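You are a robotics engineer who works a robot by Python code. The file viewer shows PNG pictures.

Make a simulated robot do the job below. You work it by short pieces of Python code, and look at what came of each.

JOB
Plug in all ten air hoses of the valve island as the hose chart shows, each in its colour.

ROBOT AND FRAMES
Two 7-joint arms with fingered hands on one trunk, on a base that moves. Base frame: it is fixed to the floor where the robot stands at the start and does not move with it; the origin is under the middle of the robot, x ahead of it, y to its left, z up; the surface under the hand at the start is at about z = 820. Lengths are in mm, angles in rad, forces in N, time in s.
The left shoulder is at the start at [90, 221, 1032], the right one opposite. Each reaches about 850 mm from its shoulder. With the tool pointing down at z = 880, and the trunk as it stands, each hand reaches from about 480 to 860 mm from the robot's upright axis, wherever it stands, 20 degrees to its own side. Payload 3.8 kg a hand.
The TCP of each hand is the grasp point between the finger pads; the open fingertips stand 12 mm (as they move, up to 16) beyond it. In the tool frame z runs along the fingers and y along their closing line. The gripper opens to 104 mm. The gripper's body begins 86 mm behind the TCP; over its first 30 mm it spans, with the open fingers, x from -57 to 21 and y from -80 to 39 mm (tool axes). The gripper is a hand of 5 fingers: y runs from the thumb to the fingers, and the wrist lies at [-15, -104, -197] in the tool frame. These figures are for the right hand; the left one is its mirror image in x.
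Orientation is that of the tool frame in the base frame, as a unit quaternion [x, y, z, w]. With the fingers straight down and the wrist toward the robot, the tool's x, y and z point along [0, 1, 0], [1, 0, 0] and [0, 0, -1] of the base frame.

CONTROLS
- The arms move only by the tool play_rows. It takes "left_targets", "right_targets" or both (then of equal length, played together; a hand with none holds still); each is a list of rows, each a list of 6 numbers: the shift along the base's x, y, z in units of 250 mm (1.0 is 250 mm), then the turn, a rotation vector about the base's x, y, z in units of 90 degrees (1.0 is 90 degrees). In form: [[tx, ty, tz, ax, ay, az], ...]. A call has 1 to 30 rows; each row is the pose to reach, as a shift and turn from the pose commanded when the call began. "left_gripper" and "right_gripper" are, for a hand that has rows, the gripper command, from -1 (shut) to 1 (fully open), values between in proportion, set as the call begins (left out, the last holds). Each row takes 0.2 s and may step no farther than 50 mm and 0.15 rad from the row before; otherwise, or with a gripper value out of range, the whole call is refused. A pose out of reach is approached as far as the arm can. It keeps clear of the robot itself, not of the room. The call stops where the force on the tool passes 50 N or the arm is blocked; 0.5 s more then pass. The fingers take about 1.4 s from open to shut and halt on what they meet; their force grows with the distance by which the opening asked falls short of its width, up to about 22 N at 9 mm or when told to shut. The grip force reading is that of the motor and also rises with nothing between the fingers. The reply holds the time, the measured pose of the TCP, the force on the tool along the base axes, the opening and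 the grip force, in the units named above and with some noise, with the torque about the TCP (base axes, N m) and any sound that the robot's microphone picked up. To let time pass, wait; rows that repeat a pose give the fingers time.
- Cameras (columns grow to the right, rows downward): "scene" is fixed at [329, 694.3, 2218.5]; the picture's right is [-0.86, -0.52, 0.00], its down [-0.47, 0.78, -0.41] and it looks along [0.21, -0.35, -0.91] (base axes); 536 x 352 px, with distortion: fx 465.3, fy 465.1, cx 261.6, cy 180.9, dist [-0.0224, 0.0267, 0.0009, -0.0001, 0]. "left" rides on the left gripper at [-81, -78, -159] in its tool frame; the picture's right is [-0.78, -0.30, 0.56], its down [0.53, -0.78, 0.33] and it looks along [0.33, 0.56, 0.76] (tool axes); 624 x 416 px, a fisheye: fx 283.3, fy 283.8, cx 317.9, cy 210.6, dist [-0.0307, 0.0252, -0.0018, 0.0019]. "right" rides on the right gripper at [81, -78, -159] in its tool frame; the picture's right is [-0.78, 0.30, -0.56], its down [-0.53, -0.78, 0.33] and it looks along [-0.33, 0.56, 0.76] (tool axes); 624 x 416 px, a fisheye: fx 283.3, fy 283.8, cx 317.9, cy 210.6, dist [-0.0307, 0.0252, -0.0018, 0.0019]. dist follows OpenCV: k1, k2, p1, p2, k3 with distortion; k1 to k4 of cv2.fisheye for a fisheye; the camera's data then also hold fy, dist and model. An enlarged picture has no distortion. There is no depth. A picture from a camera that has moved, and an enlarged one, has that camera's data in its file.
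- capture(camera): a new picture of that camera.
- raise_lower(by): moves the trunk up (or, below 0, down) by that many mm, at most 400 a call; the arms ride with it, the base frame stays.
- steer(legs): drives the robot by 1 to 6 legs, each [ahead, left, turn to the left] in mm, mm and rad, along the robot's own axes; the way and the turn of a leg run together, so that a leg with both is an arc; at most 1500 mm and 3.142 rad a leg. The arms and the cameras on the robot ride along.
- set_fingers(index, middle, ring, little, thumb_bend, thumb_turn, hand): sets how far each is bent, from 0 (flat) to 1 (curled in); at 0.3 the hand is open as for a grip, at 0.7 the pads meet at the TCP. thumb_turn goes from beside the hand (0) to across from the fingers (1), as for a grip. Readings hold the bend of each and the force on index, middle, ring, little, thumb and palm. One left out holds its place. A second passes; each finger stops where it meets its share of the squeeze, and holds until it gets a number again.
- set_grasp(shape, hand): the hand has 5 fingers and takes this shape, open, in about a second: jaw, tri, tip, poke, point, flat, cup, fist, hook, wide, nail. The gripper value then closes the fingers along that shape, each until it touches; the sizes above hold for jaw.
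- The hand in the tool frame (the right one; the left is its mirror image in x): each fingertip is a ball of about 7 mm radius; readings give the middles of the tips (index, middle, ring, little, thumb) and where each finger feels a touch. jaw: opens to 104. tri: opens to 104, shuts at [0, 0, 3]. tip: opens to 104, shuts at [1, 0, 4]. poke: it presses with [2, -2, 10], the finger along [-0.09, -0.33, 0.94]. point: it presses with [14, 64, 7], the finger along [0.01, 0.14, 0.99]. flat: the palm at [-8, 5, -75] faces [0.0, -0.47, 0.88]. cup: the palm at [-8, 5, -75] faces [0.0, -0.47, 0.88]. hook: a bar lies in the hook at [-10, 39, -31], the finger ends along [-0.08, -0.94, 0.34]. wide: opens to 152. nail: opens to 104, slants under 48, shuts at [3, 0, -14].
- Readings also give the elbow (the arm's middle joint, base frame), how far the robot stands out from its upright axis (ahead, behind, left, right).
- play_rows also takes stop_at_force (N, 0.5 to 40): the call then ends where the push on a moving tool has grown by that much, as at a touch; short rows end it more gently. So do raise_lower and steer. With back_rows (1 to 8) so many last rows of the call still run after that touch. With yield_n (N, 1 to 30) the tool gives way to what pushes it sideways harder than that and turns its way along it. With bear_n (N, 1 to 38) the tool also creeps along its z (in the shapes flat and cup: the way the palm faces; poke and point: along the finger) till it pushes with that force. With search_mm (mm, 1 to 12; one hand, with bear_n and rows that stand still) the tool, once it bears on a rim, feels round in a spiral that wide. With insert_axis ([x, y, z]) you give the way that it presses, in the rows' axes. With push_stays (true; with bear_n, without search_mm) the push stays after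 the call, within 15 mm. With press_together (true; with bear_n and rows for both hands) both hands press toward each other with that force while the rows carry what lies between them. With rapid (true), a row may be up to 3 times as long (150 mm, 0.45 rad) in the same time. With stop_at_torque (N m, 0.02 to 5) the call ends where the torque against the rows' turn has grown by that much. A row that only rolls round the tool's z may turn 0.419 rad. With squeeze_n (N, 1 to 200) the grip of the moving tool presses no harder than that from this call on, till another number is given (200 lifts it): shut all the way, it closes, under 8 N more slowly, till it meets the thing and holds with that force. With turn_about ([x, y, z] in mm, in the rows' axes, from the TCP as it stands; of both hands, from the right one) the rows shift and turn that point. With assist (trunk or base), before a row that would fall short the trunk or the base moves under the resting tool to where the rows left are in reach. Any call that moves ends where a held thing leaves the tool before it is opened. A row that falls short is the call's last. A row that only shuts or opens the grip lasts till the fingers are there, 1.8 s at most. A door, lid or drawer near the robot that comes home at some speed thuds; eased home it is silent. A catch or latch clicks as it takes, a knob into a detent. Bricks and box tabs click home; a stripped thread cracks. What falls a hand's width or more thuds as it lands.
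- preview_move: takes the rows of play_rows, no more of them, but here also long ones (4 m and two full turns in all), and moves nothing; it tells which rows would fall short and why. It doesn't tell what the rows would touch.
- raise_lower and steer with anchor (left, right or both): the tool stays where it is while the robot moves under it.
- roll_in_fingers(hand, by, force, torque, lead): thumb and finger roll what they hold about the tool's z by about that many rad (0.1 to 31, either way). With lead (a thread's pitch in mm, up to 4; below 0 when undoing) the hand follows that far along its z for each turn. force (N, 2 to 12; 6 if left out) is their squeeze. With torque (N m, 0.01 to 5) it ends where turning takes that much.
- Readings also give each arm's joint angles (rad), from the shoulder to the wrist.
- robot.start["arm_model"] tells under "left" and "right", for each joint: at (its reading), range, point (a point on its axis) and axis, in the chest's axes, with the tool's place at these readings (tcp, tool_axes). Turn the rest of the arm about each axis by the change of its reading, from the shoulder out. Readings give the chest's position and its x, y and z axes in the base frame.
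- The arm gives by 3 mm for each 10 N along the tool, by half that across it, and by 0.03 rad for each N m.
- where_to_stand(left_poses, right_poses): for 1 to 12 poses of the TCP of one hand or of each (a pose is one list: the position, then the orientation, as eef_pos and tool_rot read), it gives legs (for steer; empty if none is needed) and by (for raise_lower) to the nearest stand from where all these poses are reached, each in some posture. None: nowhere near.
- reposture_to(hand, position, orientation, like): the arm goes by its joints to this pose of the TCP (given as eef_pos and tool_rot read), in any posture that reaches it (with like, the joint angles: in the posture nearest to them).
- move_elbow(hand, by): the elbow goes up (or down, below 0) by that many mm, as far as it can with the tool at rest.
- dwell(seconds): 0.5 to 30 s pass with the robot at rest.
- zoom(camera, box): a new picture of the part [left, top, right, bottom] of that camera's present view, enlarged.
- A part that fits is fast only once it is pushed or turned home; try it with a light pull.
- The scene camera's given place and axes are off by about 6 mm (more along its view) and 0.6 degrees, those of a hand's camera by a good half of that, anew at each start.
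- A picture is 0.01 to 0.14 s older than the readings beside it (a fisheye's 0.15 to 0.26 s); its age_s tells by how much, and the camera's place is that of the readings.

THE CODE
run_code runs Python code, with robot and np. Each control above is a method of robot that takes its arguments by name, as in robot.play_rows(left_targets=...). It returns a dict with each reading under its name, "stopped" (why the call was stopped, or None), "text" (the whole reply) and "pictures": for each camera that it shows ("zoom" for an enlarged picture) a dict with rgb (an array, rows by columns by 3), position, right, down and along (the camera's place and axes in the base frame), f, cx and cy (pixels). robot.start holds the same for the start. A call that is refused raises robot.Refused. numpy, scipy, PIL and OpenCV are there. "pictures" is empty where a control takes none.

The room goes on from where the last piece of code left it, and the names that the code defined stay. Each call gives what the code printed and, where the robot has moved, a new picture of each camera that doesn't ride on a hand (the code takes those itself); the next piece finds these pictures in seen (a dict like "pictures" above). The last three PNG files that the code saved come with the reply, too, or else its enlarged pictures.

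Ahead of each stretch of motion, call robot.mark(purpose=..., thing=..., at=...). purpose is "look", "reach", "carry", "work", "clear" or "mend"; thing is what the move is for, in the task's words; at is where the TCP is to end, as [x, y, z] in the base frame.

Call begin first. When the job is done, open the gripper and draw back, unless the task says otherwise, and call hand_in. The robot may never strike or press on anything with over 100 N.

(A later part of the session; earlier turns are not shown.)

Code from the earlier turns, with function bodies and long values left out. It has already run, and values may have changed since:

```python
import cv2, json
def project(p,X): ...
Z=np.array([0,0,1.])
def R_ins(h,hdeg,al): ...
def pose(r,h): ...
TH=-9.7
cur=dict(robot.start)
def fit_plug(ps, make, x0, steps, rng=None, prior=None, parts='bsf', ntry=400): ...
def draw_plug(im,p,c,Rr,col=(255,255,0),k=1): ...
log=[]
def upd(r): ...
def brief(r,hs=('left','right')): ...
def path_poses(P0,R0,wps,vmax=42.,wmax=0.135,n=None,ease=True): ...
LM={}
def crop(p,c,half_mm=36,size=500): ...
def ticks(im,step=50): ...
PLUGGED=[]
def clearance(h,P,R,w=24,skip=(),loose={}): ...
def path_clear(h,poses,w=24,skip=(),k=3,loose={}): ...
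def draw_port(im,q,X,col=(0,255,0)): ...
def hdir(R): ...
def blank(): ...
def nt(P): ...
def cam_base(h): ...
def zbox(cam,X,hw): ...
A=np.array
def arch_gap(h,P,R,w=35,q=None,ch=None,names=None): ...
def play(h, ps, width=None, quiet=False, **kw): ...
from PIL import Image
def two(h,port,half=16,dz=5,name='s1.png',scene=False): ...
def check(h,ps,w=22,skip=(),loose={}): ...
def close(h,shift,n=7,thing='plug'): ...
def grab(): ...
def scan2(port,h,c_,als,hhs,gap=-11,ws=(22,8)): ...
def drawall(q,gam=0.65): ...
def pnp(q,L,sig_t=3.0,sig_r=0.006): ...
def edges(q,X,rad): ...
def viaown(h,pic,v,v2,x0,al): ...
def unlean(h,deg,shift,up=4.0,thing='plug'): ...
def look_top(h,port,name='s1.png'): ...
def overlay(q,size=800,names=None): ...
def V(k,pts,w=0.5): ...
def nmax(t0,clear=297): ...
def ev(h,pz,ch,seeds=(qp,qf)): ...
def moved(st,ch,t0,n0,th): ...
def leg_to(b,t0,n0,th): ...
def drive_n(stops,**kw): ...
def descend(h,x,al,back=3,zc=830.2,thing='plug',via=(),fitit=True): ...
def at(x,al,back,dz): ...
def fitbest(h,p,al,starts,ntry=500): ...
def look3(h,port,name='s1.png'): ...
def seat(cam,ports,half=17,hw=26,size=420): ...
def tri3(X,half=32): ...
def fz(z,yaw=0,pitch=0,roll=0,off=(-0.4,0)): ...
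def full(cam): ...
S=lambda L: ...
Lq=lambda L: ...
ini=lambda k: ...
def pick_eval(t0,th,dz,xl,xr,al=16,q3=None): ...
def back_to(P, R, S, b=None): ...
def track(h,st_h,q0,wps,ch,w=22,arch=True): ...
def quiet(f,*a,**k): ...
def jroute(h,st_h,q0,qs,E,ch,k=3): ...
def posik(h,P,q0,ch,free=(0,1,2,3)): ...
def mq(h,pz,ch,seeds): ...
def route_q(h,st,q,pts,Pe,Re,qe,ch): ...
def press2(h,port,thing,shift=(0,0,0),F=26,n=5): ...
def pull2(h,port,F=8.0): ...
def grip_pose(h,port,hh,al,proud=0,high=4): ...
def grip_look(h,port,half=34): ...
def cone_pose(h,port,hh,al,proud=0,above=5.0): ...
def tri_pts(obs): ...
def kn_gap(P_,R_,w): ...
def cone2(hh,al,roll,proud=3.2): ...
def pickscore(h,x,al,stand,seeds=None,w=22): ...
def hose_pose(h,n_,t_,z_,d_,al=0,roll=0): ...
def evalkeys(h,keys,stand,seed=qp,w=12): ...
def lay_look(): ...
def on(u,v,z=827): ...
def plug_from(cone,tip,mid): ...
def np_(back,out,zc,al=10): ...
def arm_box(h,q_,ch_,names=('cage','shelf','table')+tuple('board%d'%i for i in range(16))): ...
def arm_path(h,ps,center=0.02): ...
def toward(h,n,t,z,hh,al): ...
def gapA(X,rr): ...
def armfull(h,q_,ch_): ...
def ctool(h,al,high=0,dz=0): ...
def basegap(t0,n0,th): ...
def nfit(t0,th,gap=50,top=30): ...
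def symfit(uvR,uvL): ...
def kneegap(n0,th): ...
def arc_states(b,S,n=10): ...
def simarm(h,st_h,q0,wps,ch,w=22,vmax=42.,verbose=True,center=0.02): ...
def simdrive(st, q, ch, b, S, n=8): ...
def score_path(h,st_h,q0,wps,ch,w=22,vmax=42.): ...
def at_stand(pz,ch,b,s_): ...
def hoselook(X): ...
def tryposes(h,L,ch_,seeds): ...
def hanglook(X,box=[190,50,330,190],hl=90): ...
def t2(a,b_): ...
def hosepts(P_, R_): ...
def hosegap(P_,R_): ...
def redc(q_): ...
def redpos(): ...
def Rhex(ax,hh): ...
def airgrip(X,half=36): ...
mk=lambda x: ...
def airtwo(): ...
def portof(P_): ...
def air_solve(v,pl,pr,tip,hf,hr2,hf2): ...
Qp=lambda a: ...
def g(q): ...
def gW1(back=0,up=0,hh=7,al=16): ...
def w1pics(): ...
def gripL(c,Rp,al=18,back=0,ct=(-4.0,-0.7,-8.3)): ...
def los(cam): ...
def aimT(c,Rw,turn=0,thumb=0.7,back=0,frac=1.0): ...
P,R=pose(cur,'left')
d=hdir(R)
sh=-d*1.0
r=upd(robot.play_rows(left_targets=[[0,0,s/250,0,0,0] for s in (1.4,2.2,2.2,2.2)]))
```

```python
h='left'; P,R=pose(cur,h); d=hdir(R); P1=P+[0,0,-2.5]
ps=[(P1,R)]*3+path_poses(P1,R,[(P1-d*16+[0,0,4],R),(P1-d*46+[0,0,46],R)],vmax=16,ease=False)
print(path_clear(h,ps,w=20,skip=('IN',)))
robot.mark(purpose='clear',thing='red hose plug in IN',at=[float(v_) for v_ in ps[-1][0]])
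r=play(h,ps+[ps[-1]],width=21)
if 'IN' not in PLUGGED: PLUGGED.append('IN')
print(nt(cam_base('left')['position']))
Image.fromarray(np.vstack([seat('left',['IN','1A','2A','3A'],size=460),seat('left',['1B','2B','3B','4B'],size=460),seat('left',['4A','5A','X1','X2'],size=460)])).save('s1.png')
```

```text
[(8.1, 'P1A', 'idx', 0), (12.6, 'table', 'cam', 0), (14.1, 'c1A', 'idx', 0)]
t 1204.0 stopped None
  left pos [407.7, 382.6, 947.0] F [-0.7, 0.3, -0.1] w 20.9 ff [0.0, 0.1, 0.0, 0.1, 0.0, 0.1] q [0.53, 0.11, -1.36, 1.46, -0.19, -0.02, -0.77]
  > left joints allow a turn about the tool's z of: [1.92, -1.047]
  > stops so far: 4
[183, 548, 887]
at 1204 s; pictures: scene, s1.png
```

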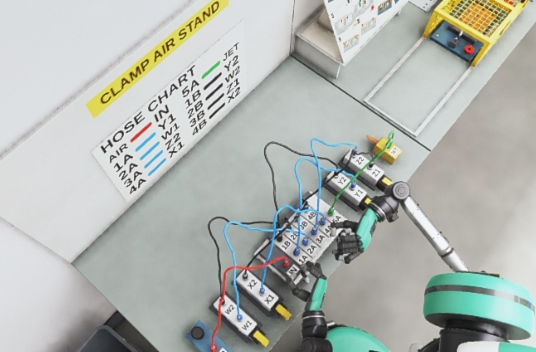

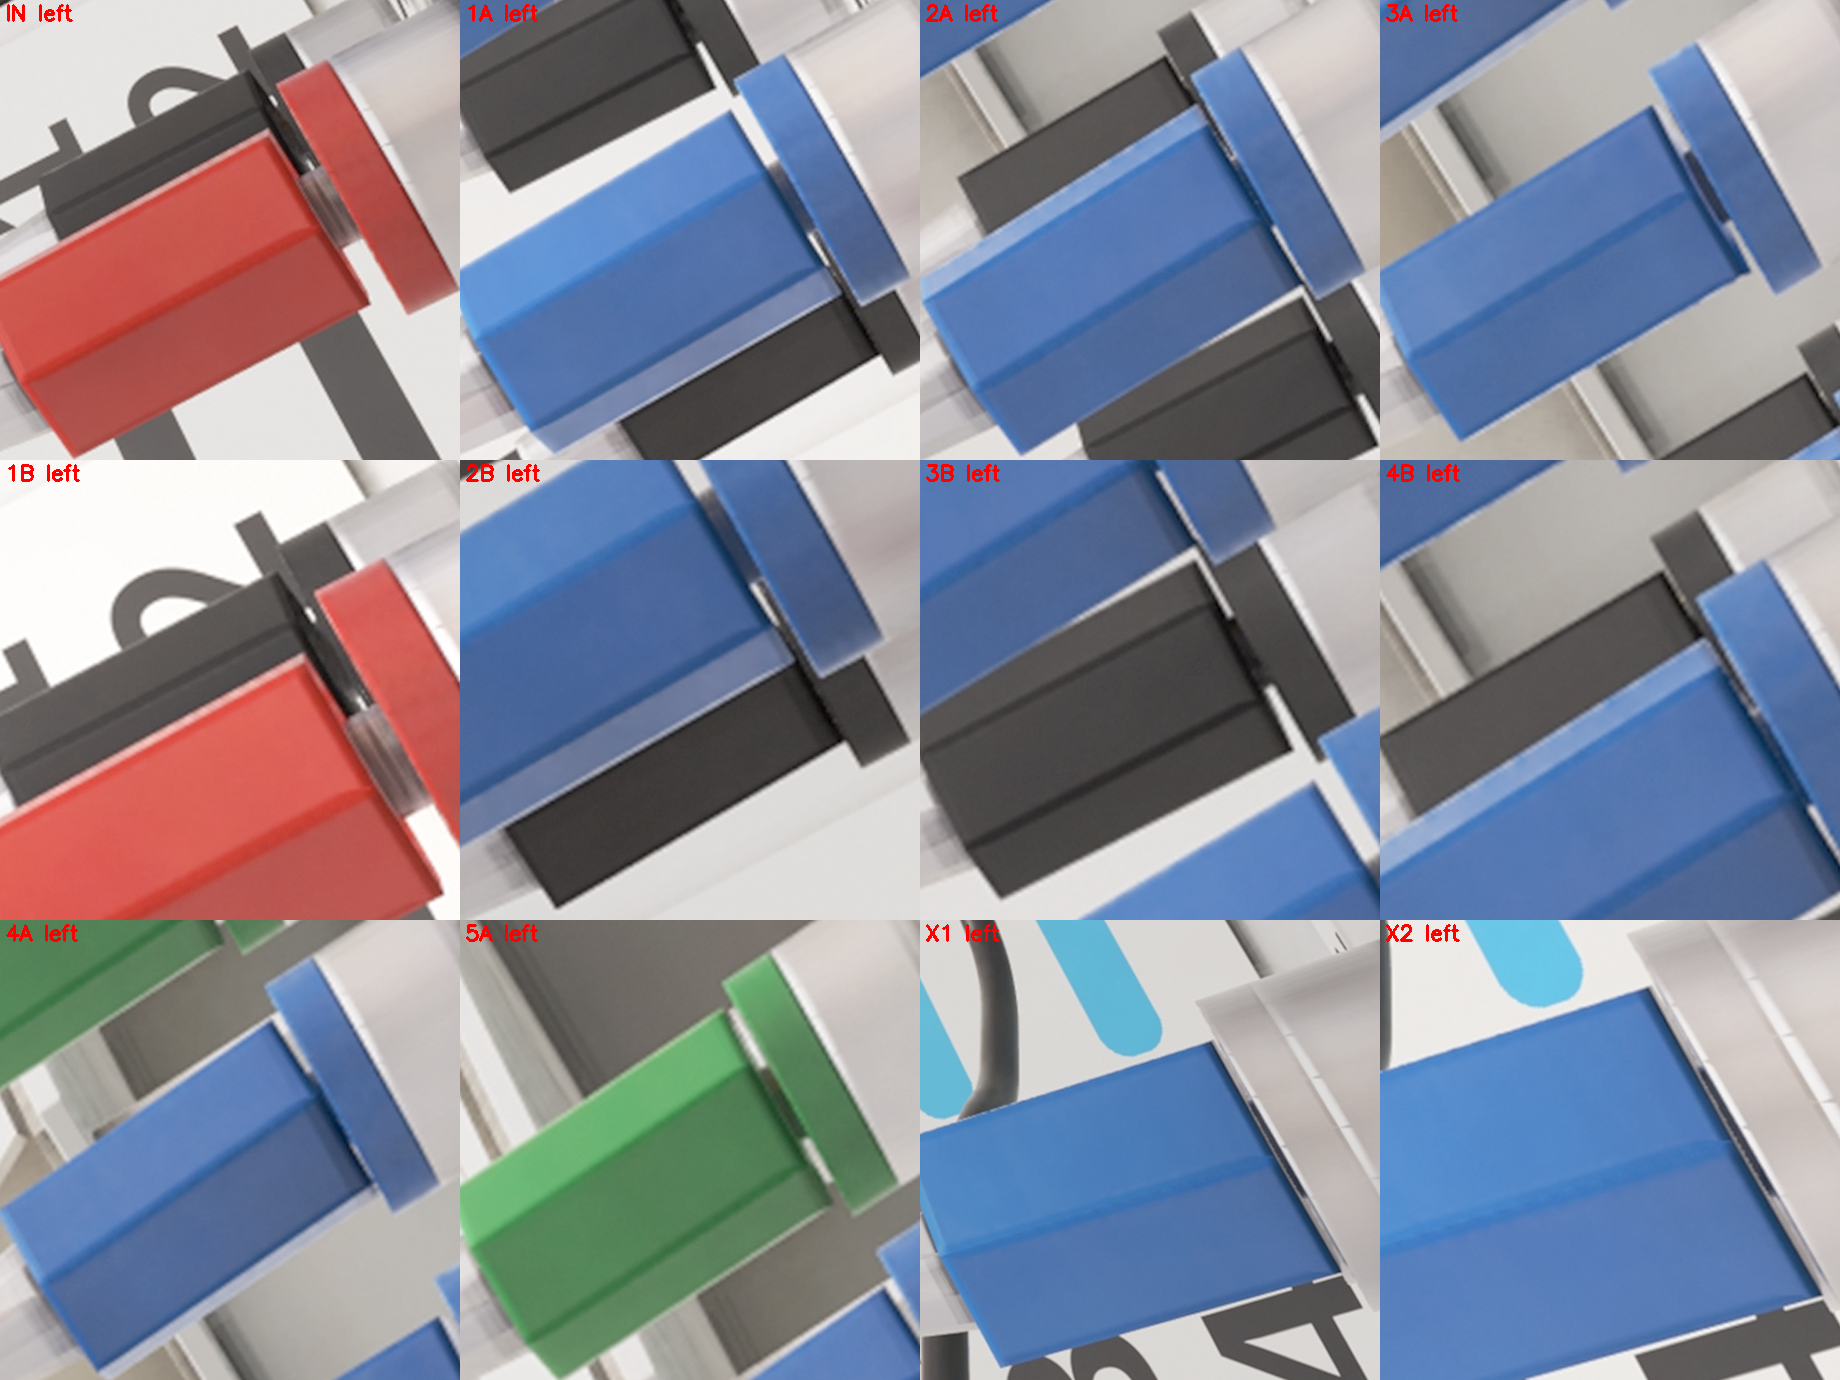

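```python
for l in log:
    if 755<l['time']<985:
        hs=[x for x in l['text'].split('\n') if x.startswith('heard')]
        P_=A(l['left_eef_pos']); k=min(PLUGGED,key=lambda k:np.linalg.norm(LM[k]-P_)); dl=np.linalg.norm((LM[k]-P_)[:2])
        if dl<30: print(l['time'],'L',k,round(P_[2]-LM[k][2],1),'w',l['left_gripper_width'],l['left_ft_force'],hs)
        P_=A(l['right_eef_pos']); k=min(PLUGGED,key=lambda k:np.linalg.norm(LM[k]-P_)); dl=np.linalg.norm((LM[k]-P_)[:2])
        if dl<30: print(l['time'],'   R',k,round(P_[2]-LM[k][2],1),'w',l['right_gripper_width'],l['right_ft_force'],hs)
print([(l['time'],[x for x in l['text'].split('\n') if x.startswith('heard')]) for l in log if 'heard' in l['text'] and 'snap' not in l['text']])
for l in log:
    if 1094<l['time']<1135:
        hs=[x for x in l['text'].split('\n') if x.startswith('heard')]; P_=A(l['left_eef_pos']); print(l['time'],round(P_[2]-LM['AIR'][2],1),'w',l['left_gripper_width'],l['left_ft_force'],hs)
Image.fromarray(np.hstack([seat('left',['IN'],half=20,size=700),seat('right',['IN'],half=20,size=700)])).save('s1.png')
```

```text
757.4 L 3A 26.3 w 6.3 [0.6, 0.1, -0.4] []
759.7 L 3A 26.1 w 5.7 [0.0, -0.5, 0.0] []
760.6 L 3A 27.0 w 5.6 [0.4, 0.2, -0.2] []
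762.4 L 3A 21.0 w 5.3 [1.1, -0.2, 3.0] []
763.7 L 3A 18.5 w 4.7 [-0.3, -0.3, 9.2] []
765.0 L 3A 9.0 w 4.7 [-1.2, -1.6, 22.2] ['heard: snap']
766.2 L 3A 14.7 w 4.3 [-0.1, -2.4, -8.4] []
767.7 L 3A 42.7 w 23.4 [0.3, -0.5, 0.5] []
769.5 L 2A 22.6 w 14.4 [-0.4, 0.6, -0.9] []
771.0 L 2A 18.1 w 14.6 [-4.5, 1.2, 0.9] []
773.3 L 2A 17.8 w 9.7 [-4.5, 0.5, 1.9] []
774.8 L 2A 6.7 w 8.1 [-4.5, 1.3, 17.1] []
776.5 L 2A 33.0 w 13.6 [0.6, 0.0, 0.0] []
777.7 L 2A 32.0 w 8.3 [-1.2, 0.1, -0.6] []
779.4 L 2A 32.4 w 2.3 [-0.1, -1.2, 2.3] []
780.8 L 2A 31.4 w 2.0 [-2.2, -1.4, 27.0] []
782.3 L 2A 36.0 w 1.6 [-1.3, -1.2, -9.9] []
783.9 L 2A 38.6 w 1.2 [-1.7, -0.7, -11.4] []
785.9 L 2A 30.6 w 0.3 [-1.1, -0.8, 28.4] []
787.3 L 2A 30.2 w 10.6 [-0.9, 0.3, 0.8] []
789.0 L 2A 32.2 w 4.3 [-1.4, 0.3, 2.1] []
791.0 L 2A 41.7 w 3.5 [-2.4, 0.8, -7.7] []
792.4 L 2A 31.1 w 9.5 [-1.2, -0.9, 0.4] []
794.1 L 2A 33.1 w 2.6 [-1.3, -0.3, 2.1] []
796.0 L 2A 41.9 w 1.7 [-2.8, 0.5, -9.2] []
797.6 L 2A 49.8 w 0.0 [0.2, 0.0, 2.2] ['heard: pop']
798.4 L 2A 49.9 w 0.0 [0.0, 0.2, 2.6] []
799.1 L 2A 50.0 w 0.0 [-0.2, 0.3, 0.0] []
800.7 L 2A 45.1 w 0.0 [0.1, -0.3, 1.0] []
802.1 L 2A 37.0 w 0.0 [-0.1, -1.5, 17.8] []
803.4 L 2A 38.5 w 11.7 [0.3, -0.8, -0.7] []
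804.4 L 2A 40.2 w 11.3 [-2.1, 0.6, -1.9] []
807.1 L 2A 41.3 w 1.0 [-0.7, -0.6, 1.6] []
807.8 L 2A 40.7 w 0.9 [-0.1, -0.7, 2.0] []
809.4 L 2A 35.0 w 0.1 [-0.6, -1.8, 25.2] []
810.9 L 2A 30.7 w 0.1 [-0.8, -2.2, 24.7] ['heard: snap']
812.5 L 2A 40.3 w 0.1 [1.1, -1.0, -1.2] []
815.2 L 2A 39.3 w 0.1 [0.9, -1.3, 1.7] []
817.1 L 2A 38.8 w 11.1 [-2.7, 0.2, 0.2] []
819.7 L 2A 39.3 w 3.3 [-0.4, -0.5, 2.8] []
821.8 L 2A 48.7 w 3.1 [-0.8, -1.0, 0.4] []
823.0 L 2A 47.4 w 3.1 [-3.0, -0.2, 0.5] []
824.1 L 2A 48.2 w 3.2 [-1.4, 0.5, 0.3] []
825.9 L 2A 43.9 w 3.2 [-1.9, 0.4, 0.9] []
827.4 L 2A 41.5 w 2.9 [-0.4, 2.4, 5.5] []
828.8 L 2A 40.7 w 2.9 [0.9, -0.6, 2.7] []
830.6 L 2A 28.7 w 1.9 [1.2, -1.5, 24.3] ['heard: snap']
831.9 L 2A 31.5 w 2.1 [2.3, -1.6, -4.7] []
832.6 L 2A 32.6 w 2.1 [1.1, -1.1, -5.6] []
875.5 L X1 353.5 w 8.1 [-0.6, -1.0, 0.1] []
875.5    R 4A 357.8 w 8.1 [-0.1, -0.1, -0.7] []
878.2 L X1 42.5 w 8.1 [0.2, -0.2, -0.5] []
878.2    R 4A 39.1 w 8.1 [-0.5, -0.3, 0.4] []
879.5 L X1 43.0 w 8.1 [0.4, 0.2, -0.8] []
879.5    R 4A 29.9 w 8.1 [0.0, 1.2, -0.8] []
880.9 L X1 43.1 w 8.1 [-0.1, 0.2, -0.7] []
880.9    R 4A 21.2 w 8.1 [1.8, 3.9, 4.9] []
882.6 L X1 43.8 w 8.1 [0.4, -0.7, 0.4] ['heard: snap']
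882.6    R 4A 9.7 w 7.8 [-2.6, -1.8, 18.4] ['heard: snap']
883.9 L X1 42.7 w 8.1 [0.1, -0.7, 0.2] []
883.9    R 4A 13.3 w 7.8 [0.1, -1.8, -3.4] []
884.3 L X1 42.2 w 8.1 [1.1, -0.1, 0.6] []
884.3    R 4A 13.6 w 7.8 [-2.0, 0.1, -7.6] []
886.1 L X1 42.6 w 8.1 [0.1, 0.0, -0.7] []
887.5 L X1 27.4 w 8.1 [0.5, 0.1, -0.6] []
888.8 L X1 20.6 w 7.9 [-0.5, -0.2, 5.4] []
890.2 L X1 10.0 w 8.1 [-0.9, 0.4, 16.5] ['heard: snap']
891.2 L X1 14.3 w 7.1 [0.2, 0.0, -6.7] []
893.6 L W1 20.6 w 29.0 [-0.1, 0.4, 0.2] []
894.9 L W1 13.4 w 29.0 [-0.5, -0.4, -0.4] []
896.8 L W1 16.7 w 11.7 [-0.5, -3.4, 1.9] []
898.5 L W1 7.7 w 11.8 [-1.0, 0.7, 18.9] []
899.6 L W1 10.1 w 10.8 [-0.9, 0.2, -4.3] []
902.5 L W2 31.9 w 19.2 [-3.2, 6.1, 1.3] []
904.9 L W2 25.8 w 12.0 [0.1, 0.4, 0.2] []
906.3 L W2 26.4 w 12.6 [-0.8, 2.1, 0.7] []
908.1 L W2 26.9 w 1.8 [0.7, 3.2, 0.8] []
909.6 L W2 23.3 w 2.4 [-0.7, -1.3, 22.5] []
911.1 L W2 23.3 w 0.6 [-0.8, -1.2, 0.8] []
912.6 L W2 25.9 w 0.0 [-1.9, -0.6, 0.6] []
913.5 L W2 28.7 w 0.0 [-2.5, 0.3, -6.1] []
914.8 L W2 23.7 w 0.9 [0.1, -0.6, 22.4] []
922.7 L W1 296.3 w 21.7 [-0.2, 0.3, 0.0] []
[(797.6, ['heard: pop']), (1101.0, ['heard: pop']), (1113.9, ['heard: pop'])]
1094.9 29.0 w 7.2 [0.8, 0.4, -0.4] []
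1096.0 20.7 w 6.3 [-1.2, -1.0, 5.5] []
1097.4 9.3 w 6.3 [-4.2, -0.2, 16.2] ['heard: snap']
1098.7 12.9 w 6.4 [-1.1, -2.0, -0.2] []
1099.9 17.4 w 6.5 [-2.4, -1.1, -4.3] []
1101.0 23.4 w 6.5 [-0.5, 0.0, 2.1] ['heard: pop']
1102.7 29.8 w 6.4 [-0.1, 0.4, -0.2] []
1103.8 25.1 w 5.8 [0.0, -0.1, -0.8] []
1105.3 25.4 w 5.8 [-0.2, -0.1, 0.6] []
1106.9 21.5 w 5.8 [0.9, 0.8, 0.6] []
1110.1 5.3 w 5.7 [-1.4, 4.4, 22.1] ['heard: snap']
1111.4 8.6 w 5.7 [1.2, 2.1, -0.7] []
1112.5 14.2 w 5.5 [1.5, 2.5, -2.6] []
1113.9 19.4 w 6.0 [0.6, -1.1, 0.8] ['heard: pop']
1116.2 36.5 w 6.2 [-0.6, 0.1, 0.3] []
1117.3 23.9 w 6.1 [-0.6, 0.6, 0.4] []
1119.1 15.0 w 6.1 [-1.0, -2.7, 2.3] []
1120.3 16.0 w 6.0 [0.5, -5.7, 1.2] []
1122.7 -2.4 w 7.0 [0.0, 0.6, 29.2] []
1123.7 1.2 w 6.4 [3.0, -3.8, 2.1] []
1126.2 3.4 w 24.8 [0.2, -0.2, -0.6] []
1128.0 18.9 w 24.8 [0.5, -0.8, 0.3] []
1130.6 19.3 w 7.6 [0.4, 2.2, 1.0] []
1133.1 9.6 w 2.8 [7.1, -0.7, 25.0] []
1134.0 13.5 w 1.5 [6.7, -0.8, 2.1] []
at 1204 s; pictures: s1.png
```

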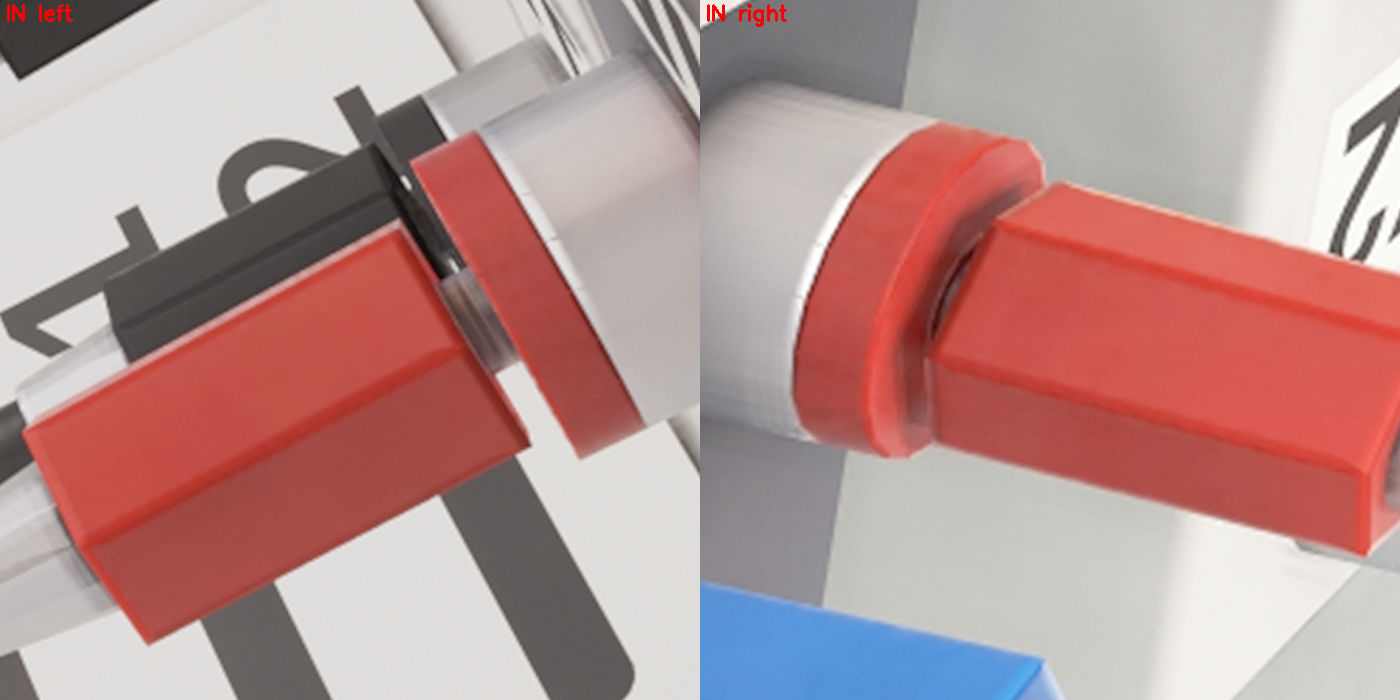

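```python
X=LM['IN']+[0,0,14]
vI=[crop(zbox('left',X,40),X,26,620),crop(zbox('right',X,26),X,26,620),crop(zbox('scene',X,20),X,26,620)]
best=None
for hh0 in (-45,-30,-15,0):
    c0=X; R0=Rhex(-Z,hh0)
    x,s=fit_plug([vI[0]],mk,np.zeros(6),[.5,.5,.5,1,1,4],rng=(3,3,3,3,3,8),ntry=200,parts='bf',prior=lambda x:0.002*((x[3:5]/3)**2).sum())
    c_,R_=mk(x); print(hh0,x.round(1),round(s,3),round(np.degrees(np.arctan2(R_[1,2],R_[0,2]))-TH))
    if best is None or s>best[0]: best=(s,c_,R_)
_,cI,RI=best; ims=[]
for q_ in vI:
    im=ticks((255*(q_['rgb']/255.)**0.7).astype(np.uint8)); draw_plug(im,q_,cI,RI); draw_port(im,q_,LM['IN']); ims.append(im)
Image.fromarray(np.hstack(ims)).save('s1.png')
```

```text
-45 [ 0.6  2.1 -2.1 -1.   1.  11.8] 0.523 -33
-30 [ 0.6  2.2 -2.  -0.9  2.1 -1.8] 0.532 -32
-15 [  3.1   0.7  -1.9  -1.4   0.8 -13.6] 0.558 -29
0 [  3.    0.8  -1.8  -1.6   0.5 -28.6] 0.555 -29
at 1204 s; pictures: s1.png
```

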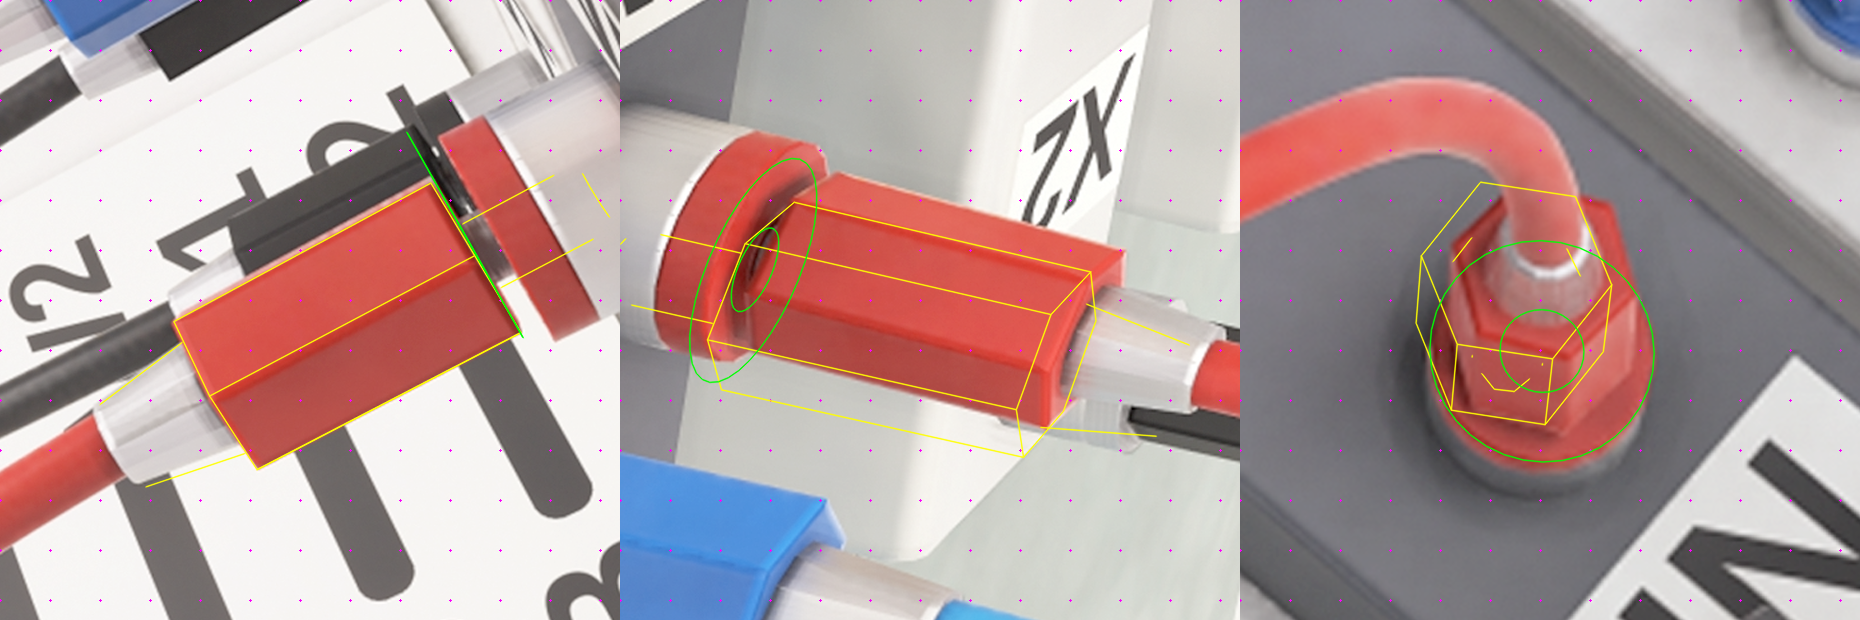

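```python
for cam in ('left','right'):
    b=cam_base(cam); print(cam,nt(b['position']),{k:project(b,LM[k]).round().tolist() for k in ('W1','W2','AIR','X2','Y1','Y2','Z1','Z2','JET')})
Image.fromarray(np.vstack([seat('left',['W1','W2','AIR','IN'],size=460),seat('left',['Y1','Y2','Z1','Z2'],size=460,hw=14),seat('right',['W1','X2','1B','2B'],size=460,hw=14)])).save('s1.png')
```

```text
left [183, 548, 887] {'W1': [522.0, 499.0], 'W2': [509.0, 466.0], 'AIR': [568.0, 643.0], 'X2': [471.0, 366.0], 'Y1': [317.0, 77.0], 'Y2': [335.0, 106.0], 'Z1': [306.0, 61.0], 'Z2': [323.0, 86.0], 'JET': [298.0, 49.0]}
right [220, 186, 994] {'W1': [209.0, 199.0], 'W2': [203.0, 234.0], 'AIR': [224.0, 187.0], 'X2': [184.0, 256.0], 'Y1': [-200.0, 661.0], 'Y2': [-69.0, 649.0], 'Z1': [-566.0, 1190.0], 'Z2': [-248.0, 976.0], 'JET': [-996.0, 2044.0]}
at 1204 s; pictures: s1.png
```

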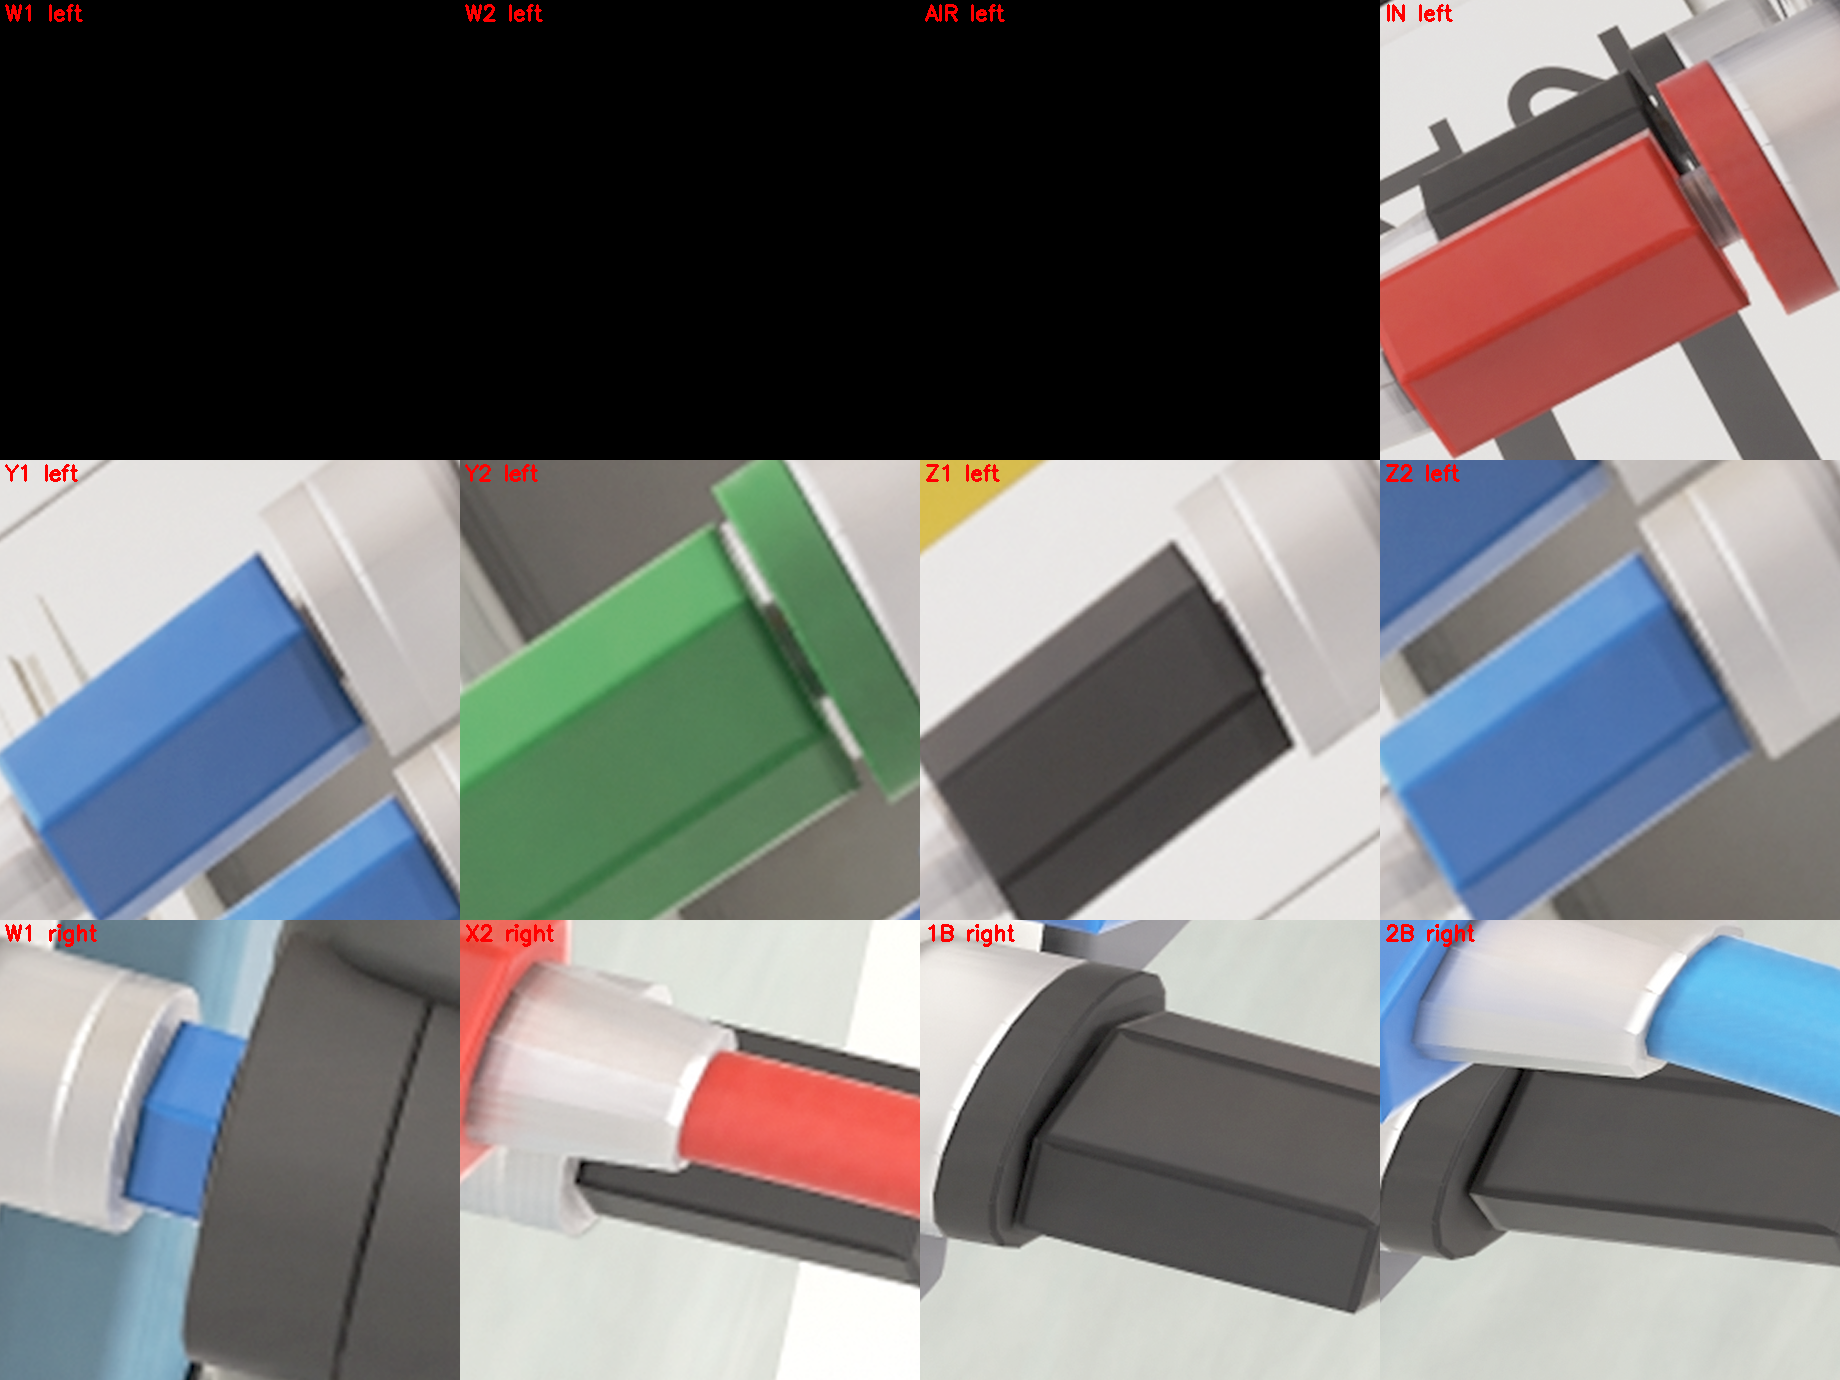

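```python
def gIN(c,hh,al,back=0,up=0,ahead=8.0,high=3.0):
    Rg=R_ins('left',TH+hh,al); dg=hdir(Rg); return (c+dg*(ahead-back)+Z*(high+up)+Rg[:,1]*0.65,Rg)
cr=LM['IN']+[1.6,1.3,12.1]
for hh in (-33,-30,-27):
    for al in (18,22):
        gp=gIN(cr,hh,al,0,-8); print(hh,al,((cr-gIN(cr,hh,al)[0])@gp[1]).round(1),clearance('left',*gp,24,skip=('IN',))[:3],arch_gap('left',*gp,24)[:2],nt(gp[0]+gp[1]@A([-81,-78,-159])))
wp=[gIN(cr,-30,22,40,14),gIN(cr,-30,22,19,1)]
ps=path_poses(*pose(cur,'left'),wp,vmax=22); print(check('left',ps+[gIN(cr,-30,22)],w=24,skip=('IN',)), path_clear('left',ps,w=24))
blank()
```

```text
-33 18 [-5.3 -0.7 -6.7] [(2.0, 'Wblk', 'cam'), (3.9, 'Warm', 'cam'), (11.9, 'PX1', 'thumb')] [(19, 'B1', 'thumb', [369, 544, 918]), (31, 'B3', 'idx', [368, 392, 918])] [271, 597, 863]
-33 22 [-5.8 -0.7 -6.3] [(3.6, 'Warm', 'cam'), (8.2, 'Wblk', 'cam'), (12.1, 'PX1', 'thumb')] [(18, 'B1', 'thumb', [369, 544, 918]), (30, 'B3', 'idx', [368, 392, 918])] [270, 597, 875]
-30 18 [-5.3 -0.6 -6.7] [(9.7, 'Warm', 'cam'), (11.9, 'Wblk', 'cam'), (12.2, 'isl', 'thumb')] [(22, 'B1', 'thumb', [369, 544, 918]), (30, 'B3', 'idx', [368, 392, 918])] [263, 591, 863]
-30 22 [-5.8 -0.6 -6.3] [(9.5, 'Warm', 'cam'), (13.2, 'isl', 'thumb'), (14.6, 'PX1', 'thumb')] [(21, 'B1', 'thumb', [369, 544, 918]), (29, 'B3', 'idx', [368, 392, 918])] [261, 592, 875]
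-27 18 [-5.3 -0.7 -6.7] [(12.2, 'isl', 'thumb'), (16.6, 'P1A', 'idx'), (17.1, 'X', 'thumb')] [(25, 'B1', 'thumb', [369, 544, 918]), (28, 'B3', 'idx', [368, 392, 918])] [255, 585, 863]
-27 22 [-5.8 -0.7 -6.3] [(13.2, 'isl', 'thumb'), (16.3, 'P1A', 'idx'), (17.4, 'PX1', 'thumb')] [(23, 'B1', 'thumb', [369, 544, 918]), (28, 'B3', 'idx', [368, 392, 918])] [254, 586, 875]
other (65, 'curl', 'idx', 0) | fixed [(11.5, 'Warm', 'cam', 5), (15.4, 'PX1', 'thumb', 6), (17.8, 'P1A', 'idx', 6)] | arches [(20, 'B1', 'thumb', [369, 544, 918], 6), (25, 'B3', 'idx', [368, 392, 918], 6)] | 7 rows every row is in reach
True [(11.5, 'PIN', 'idx', 5), (11.5, 'Warm', 'cam', 5), (17.5, 'cIN', 'idx', 5)]
at 1204 s; pictures: scene, b.png
```

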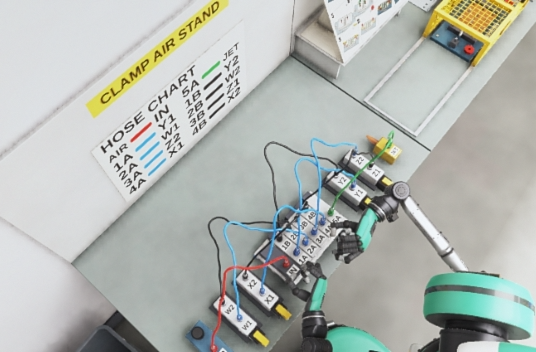

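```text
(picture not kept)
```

```python
HH,AL_=-28,21
robot.mark(purpose='mend',thing='red hose plug standing proud in IN',at=[float(v_) for v_ in gIN(cr,HH,AL_)[0]])
ps=path_poses(*pose(cur,'left'),[gIN(cr,HH,AL_,40,14),gIN(cr,HH,AL_,19,1)],vmax=22)
r=play('left',ps+[ps[-1]],width=25)
X=LM['IN']+[0,0,14]
vI=[crop(zbox('left',X,56),X,30,620),crop(zbox('right',X,30),X,30,620),crop(zbox('scene',X,22),X,30,620)]
P,R=pose(cur,'left'); c0=cr; R0=RI
x,s=fit_plug([vI[0]],mk,np.zeros(6),[.5,.5,.5,1,1,4],rng=(3,3,3,2,2,4),ntry=300,parts='bf',prior=lambda x:0.002*((x[3:5]/3)**2).sum()); cI2,RI2=mk(x); print(x.round(1),s,((cI2-P)@R).round(1))
ims=[]
for q_ in vI:
    im=ticks((255*(q_['rgb']/255.)**0.7).astype(np.uint8)); draw_plug(im,q_,cI2,RI2)
    for i in (0,4):
        Y=P+R@A(cur['left_fingertips'][i]); u=project(q_,Y); cv2.circle(im,(int(u[0]),int(u[1])),int(7*q_['f']/((Y-q_['position'])@A(q_['along']))),(0,255,0),1)
    ims.append(im)
Image.fromarray(np.hstack(ims)).save('s1.png')
```

```text
t 1205.6 stopped None
  left pos [429.7, 377.0, 900.2] F [0.2, 0.2, -0.3] w 24.7 ff [0.0, 0.0, 0.0, 0.0, 0.1, 0.1] q [1.08, -0.03, -1.88, 1.09, 0.08, 0.36, -0.35]
  > left joints allow a turn about the tool's z of: [0.873, -1.745]
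  > stops so far: 4
[  1.7  -2.9  -0.8  -2.6   1.3 -20.7] 0.3612063073857503 [-0.   0.1 14.6]
at 1206 s; pictures: scene, s1.png
```

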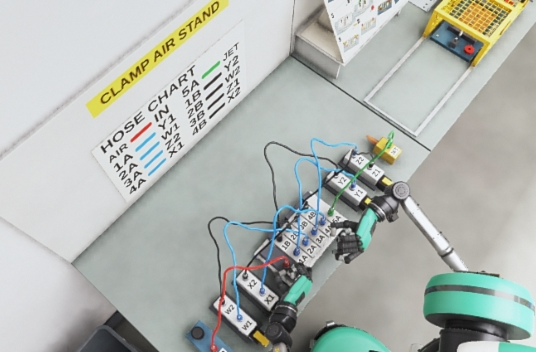

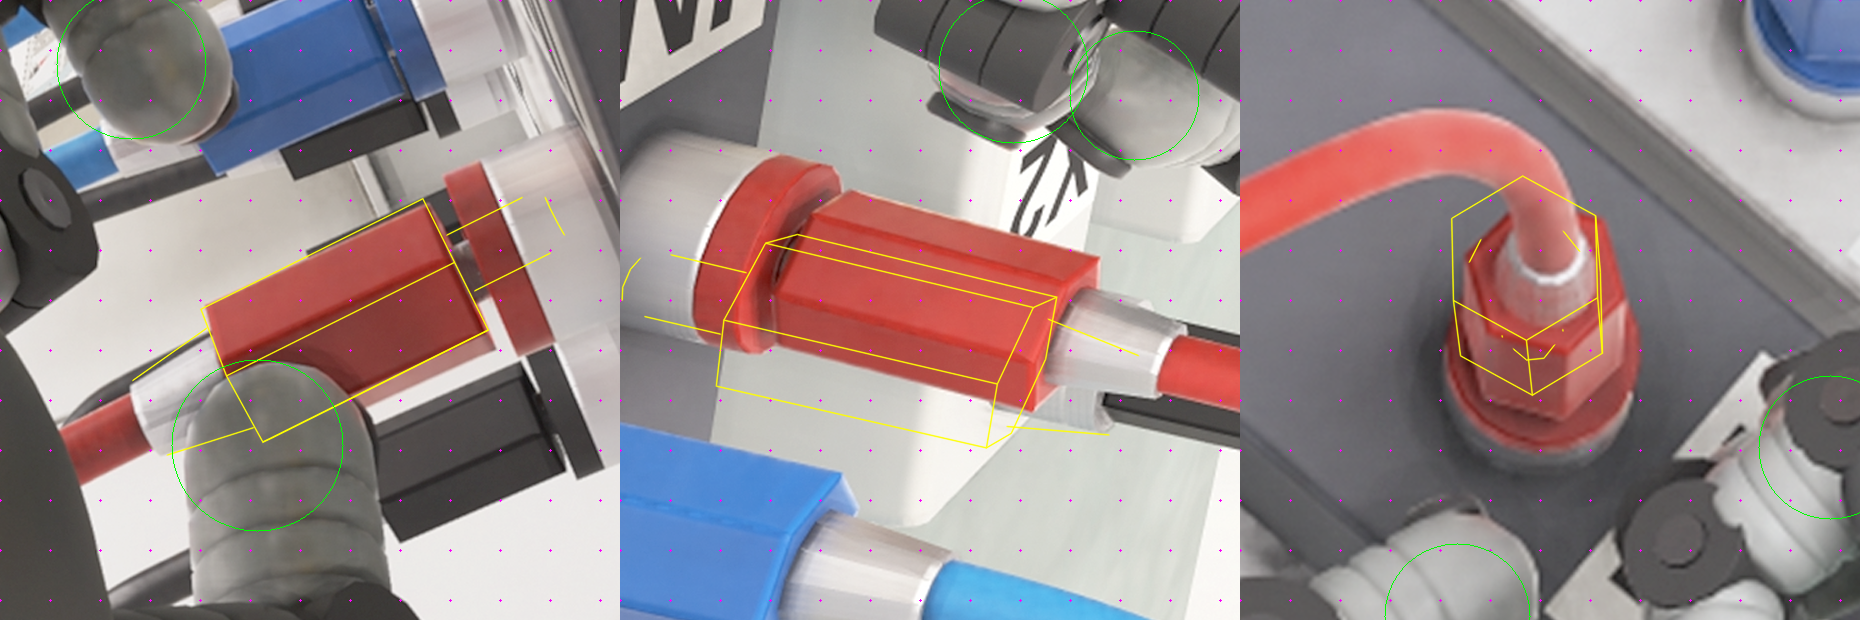

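```python
cr2=tri_pts([(vI[0],(350,328)),(vI[1],(318,298))]); print((cr2-LM['IN']).round(1),((cr2-P)@R).round(1),[project(q_,cr2).round() for q_ in vI])
gp=gIN(cr2,HH,AL_,ahead=8.0,high=3.0); print((gp[0]-P).round(1))
robot.mark(purpose='mend',thing='red hose plug standing proud in IN',at=[float(v_) for v_ in gp[0]])
ps=path_poses(P,R,[gIN(cr2,HH,AL_,10,0.3),gp],vmax=9,ease=False)
r=play('left',ps+[ps[-1]],stop_at_force=5)
def inpics(half=26):
    X=LM['IN']+[0,0,14]
    vI=[crop(zbox('left',X,60),X,half,620),crop(zbox('right',X,30),X,half,620),crop(zbox('scene',X,22),X,half,620)]
    Image.fromarray(np.hstack([ticks((255*(q_['rgb']/255.)**0.7).astype(np.uint8)) for q_ in vI])).save('s1.png'); return vI
vI=inpics()
```

```text
[ 1.6  4.  11.8] [-1.2 -3.2 10. ] [array([341., 335.]), array([306., 295.]), array([274., 342.])]
[14.9 -8.3 -1.7]
t 1206.8 stopped None
  left pos [444.1, 368.7, 898.1] F [0.7, 0.0, -0.5] w 24.7 ff [0.1, 0.0, 0.0, 0.1, 0.1, 0.1] q [1.08, -0.1, -1.89, 0.98, 0.08, 0.41, -0.33]
  > left joints allow a turn about the tool's z of: [0.873, -1.222]
  > stops so far: 4
at 1207 s; pictures: scene, s1.png
```

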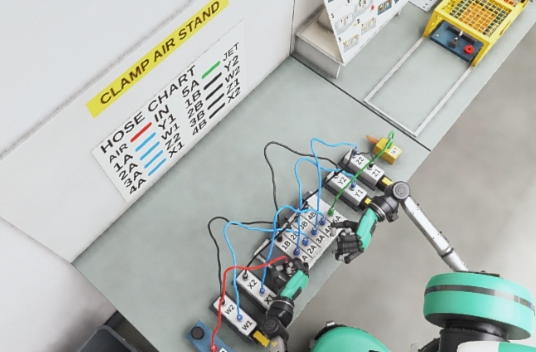

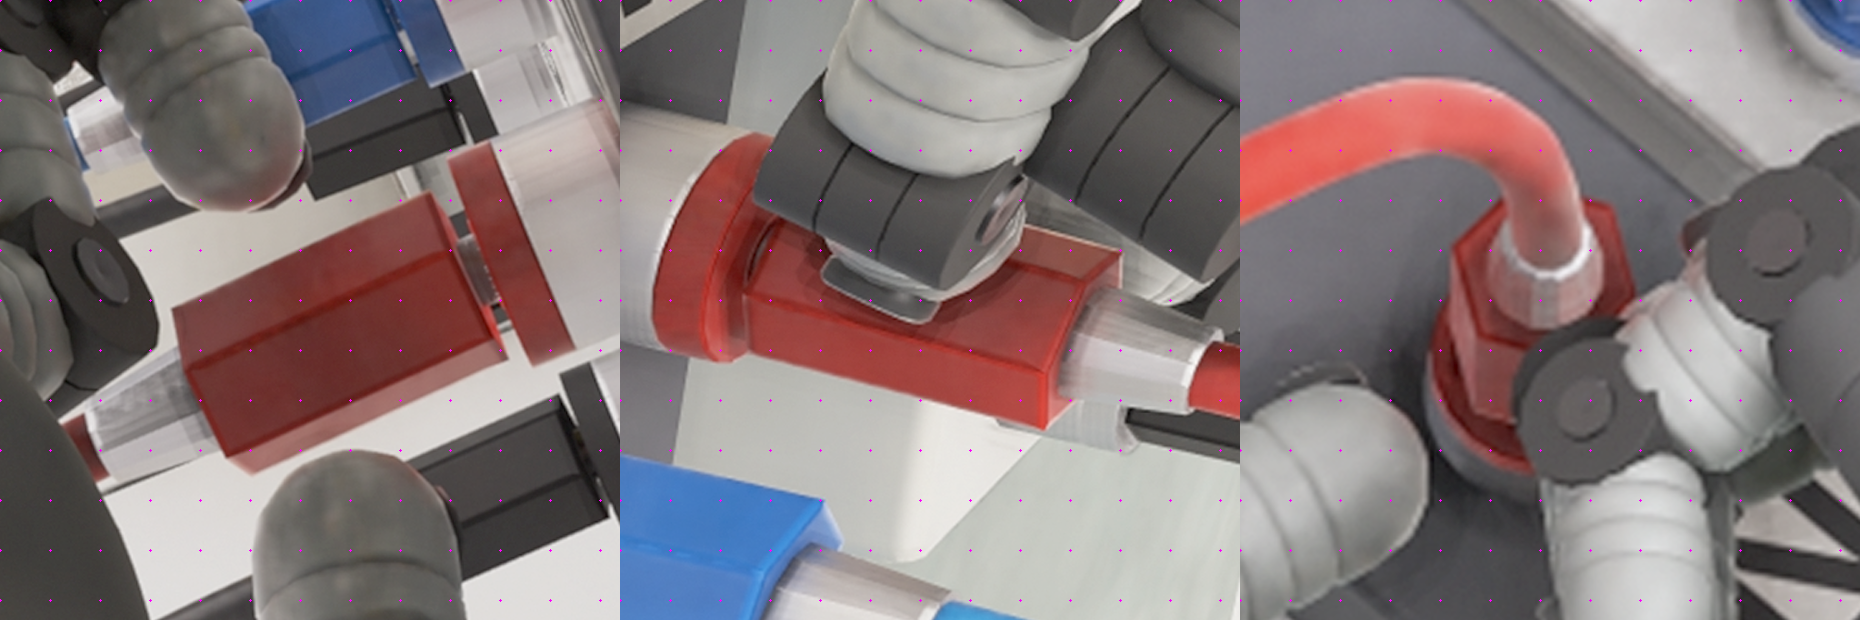

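```python
P,R=pose(cur,'left'); d=hdir(R)
robot.mark(purpose='work',thing='press red hose plug home in IN',at=[float(v_) for v_ in P-[0,0,3]])
r=close('left',R[:,1]*1.2-d*0.8,n=5); print([x for x in r['text'].split('\n') if 'touch' in x and x.startswith('left')])
if r['left_gripper_width']>4.5:
    r=upd(robot.play_rows(left_targets=[[0,0,0,0,0,0]]*5,bear_n=22,insert_axis=[0,0,-1])); brief(r,['left'])
vI=inpics(); print(nt(cam_base('left')['position']))
```

```text
close: t 1208.2 w 9.7 motor 21.7 [19.6, 0.0, 0.0, 0.0, 17.2, 0.1] F [-0.9, -1.0, 0.3] [442.5, 369.0, 897.0] None
['left_touch: [[-1.8, 6.6, -8.8], -, -, -, [1.8, -8.2, -7.3]]']
t 1209.8 stopped None
  left pos [440.3, 367.2, 890.6] F [-3.2, 2.5, 16.1] w 8.3 ff [23.3, 0.0, 0.0, 0.0, 22.1, 0.0] q [1.02, -0.11, -1.84, 0.93, -0.01, 0.43, -0.3]
  > left_mean force: [-3.36, 0.96, 11.44]
  > left_touch: [[-0.6, 6.6, -8.2], -, -, -, [4.0, -7.8, -7.8]]
  > right_mean force: [0.08, 0.02, -0.06]
  > left joints allow a turn about the tool's z of: [0.873, -1.047]
  > stops so far: 4
[252, 588, 871]
at 1210 s; pictures: scene, s1.png
```

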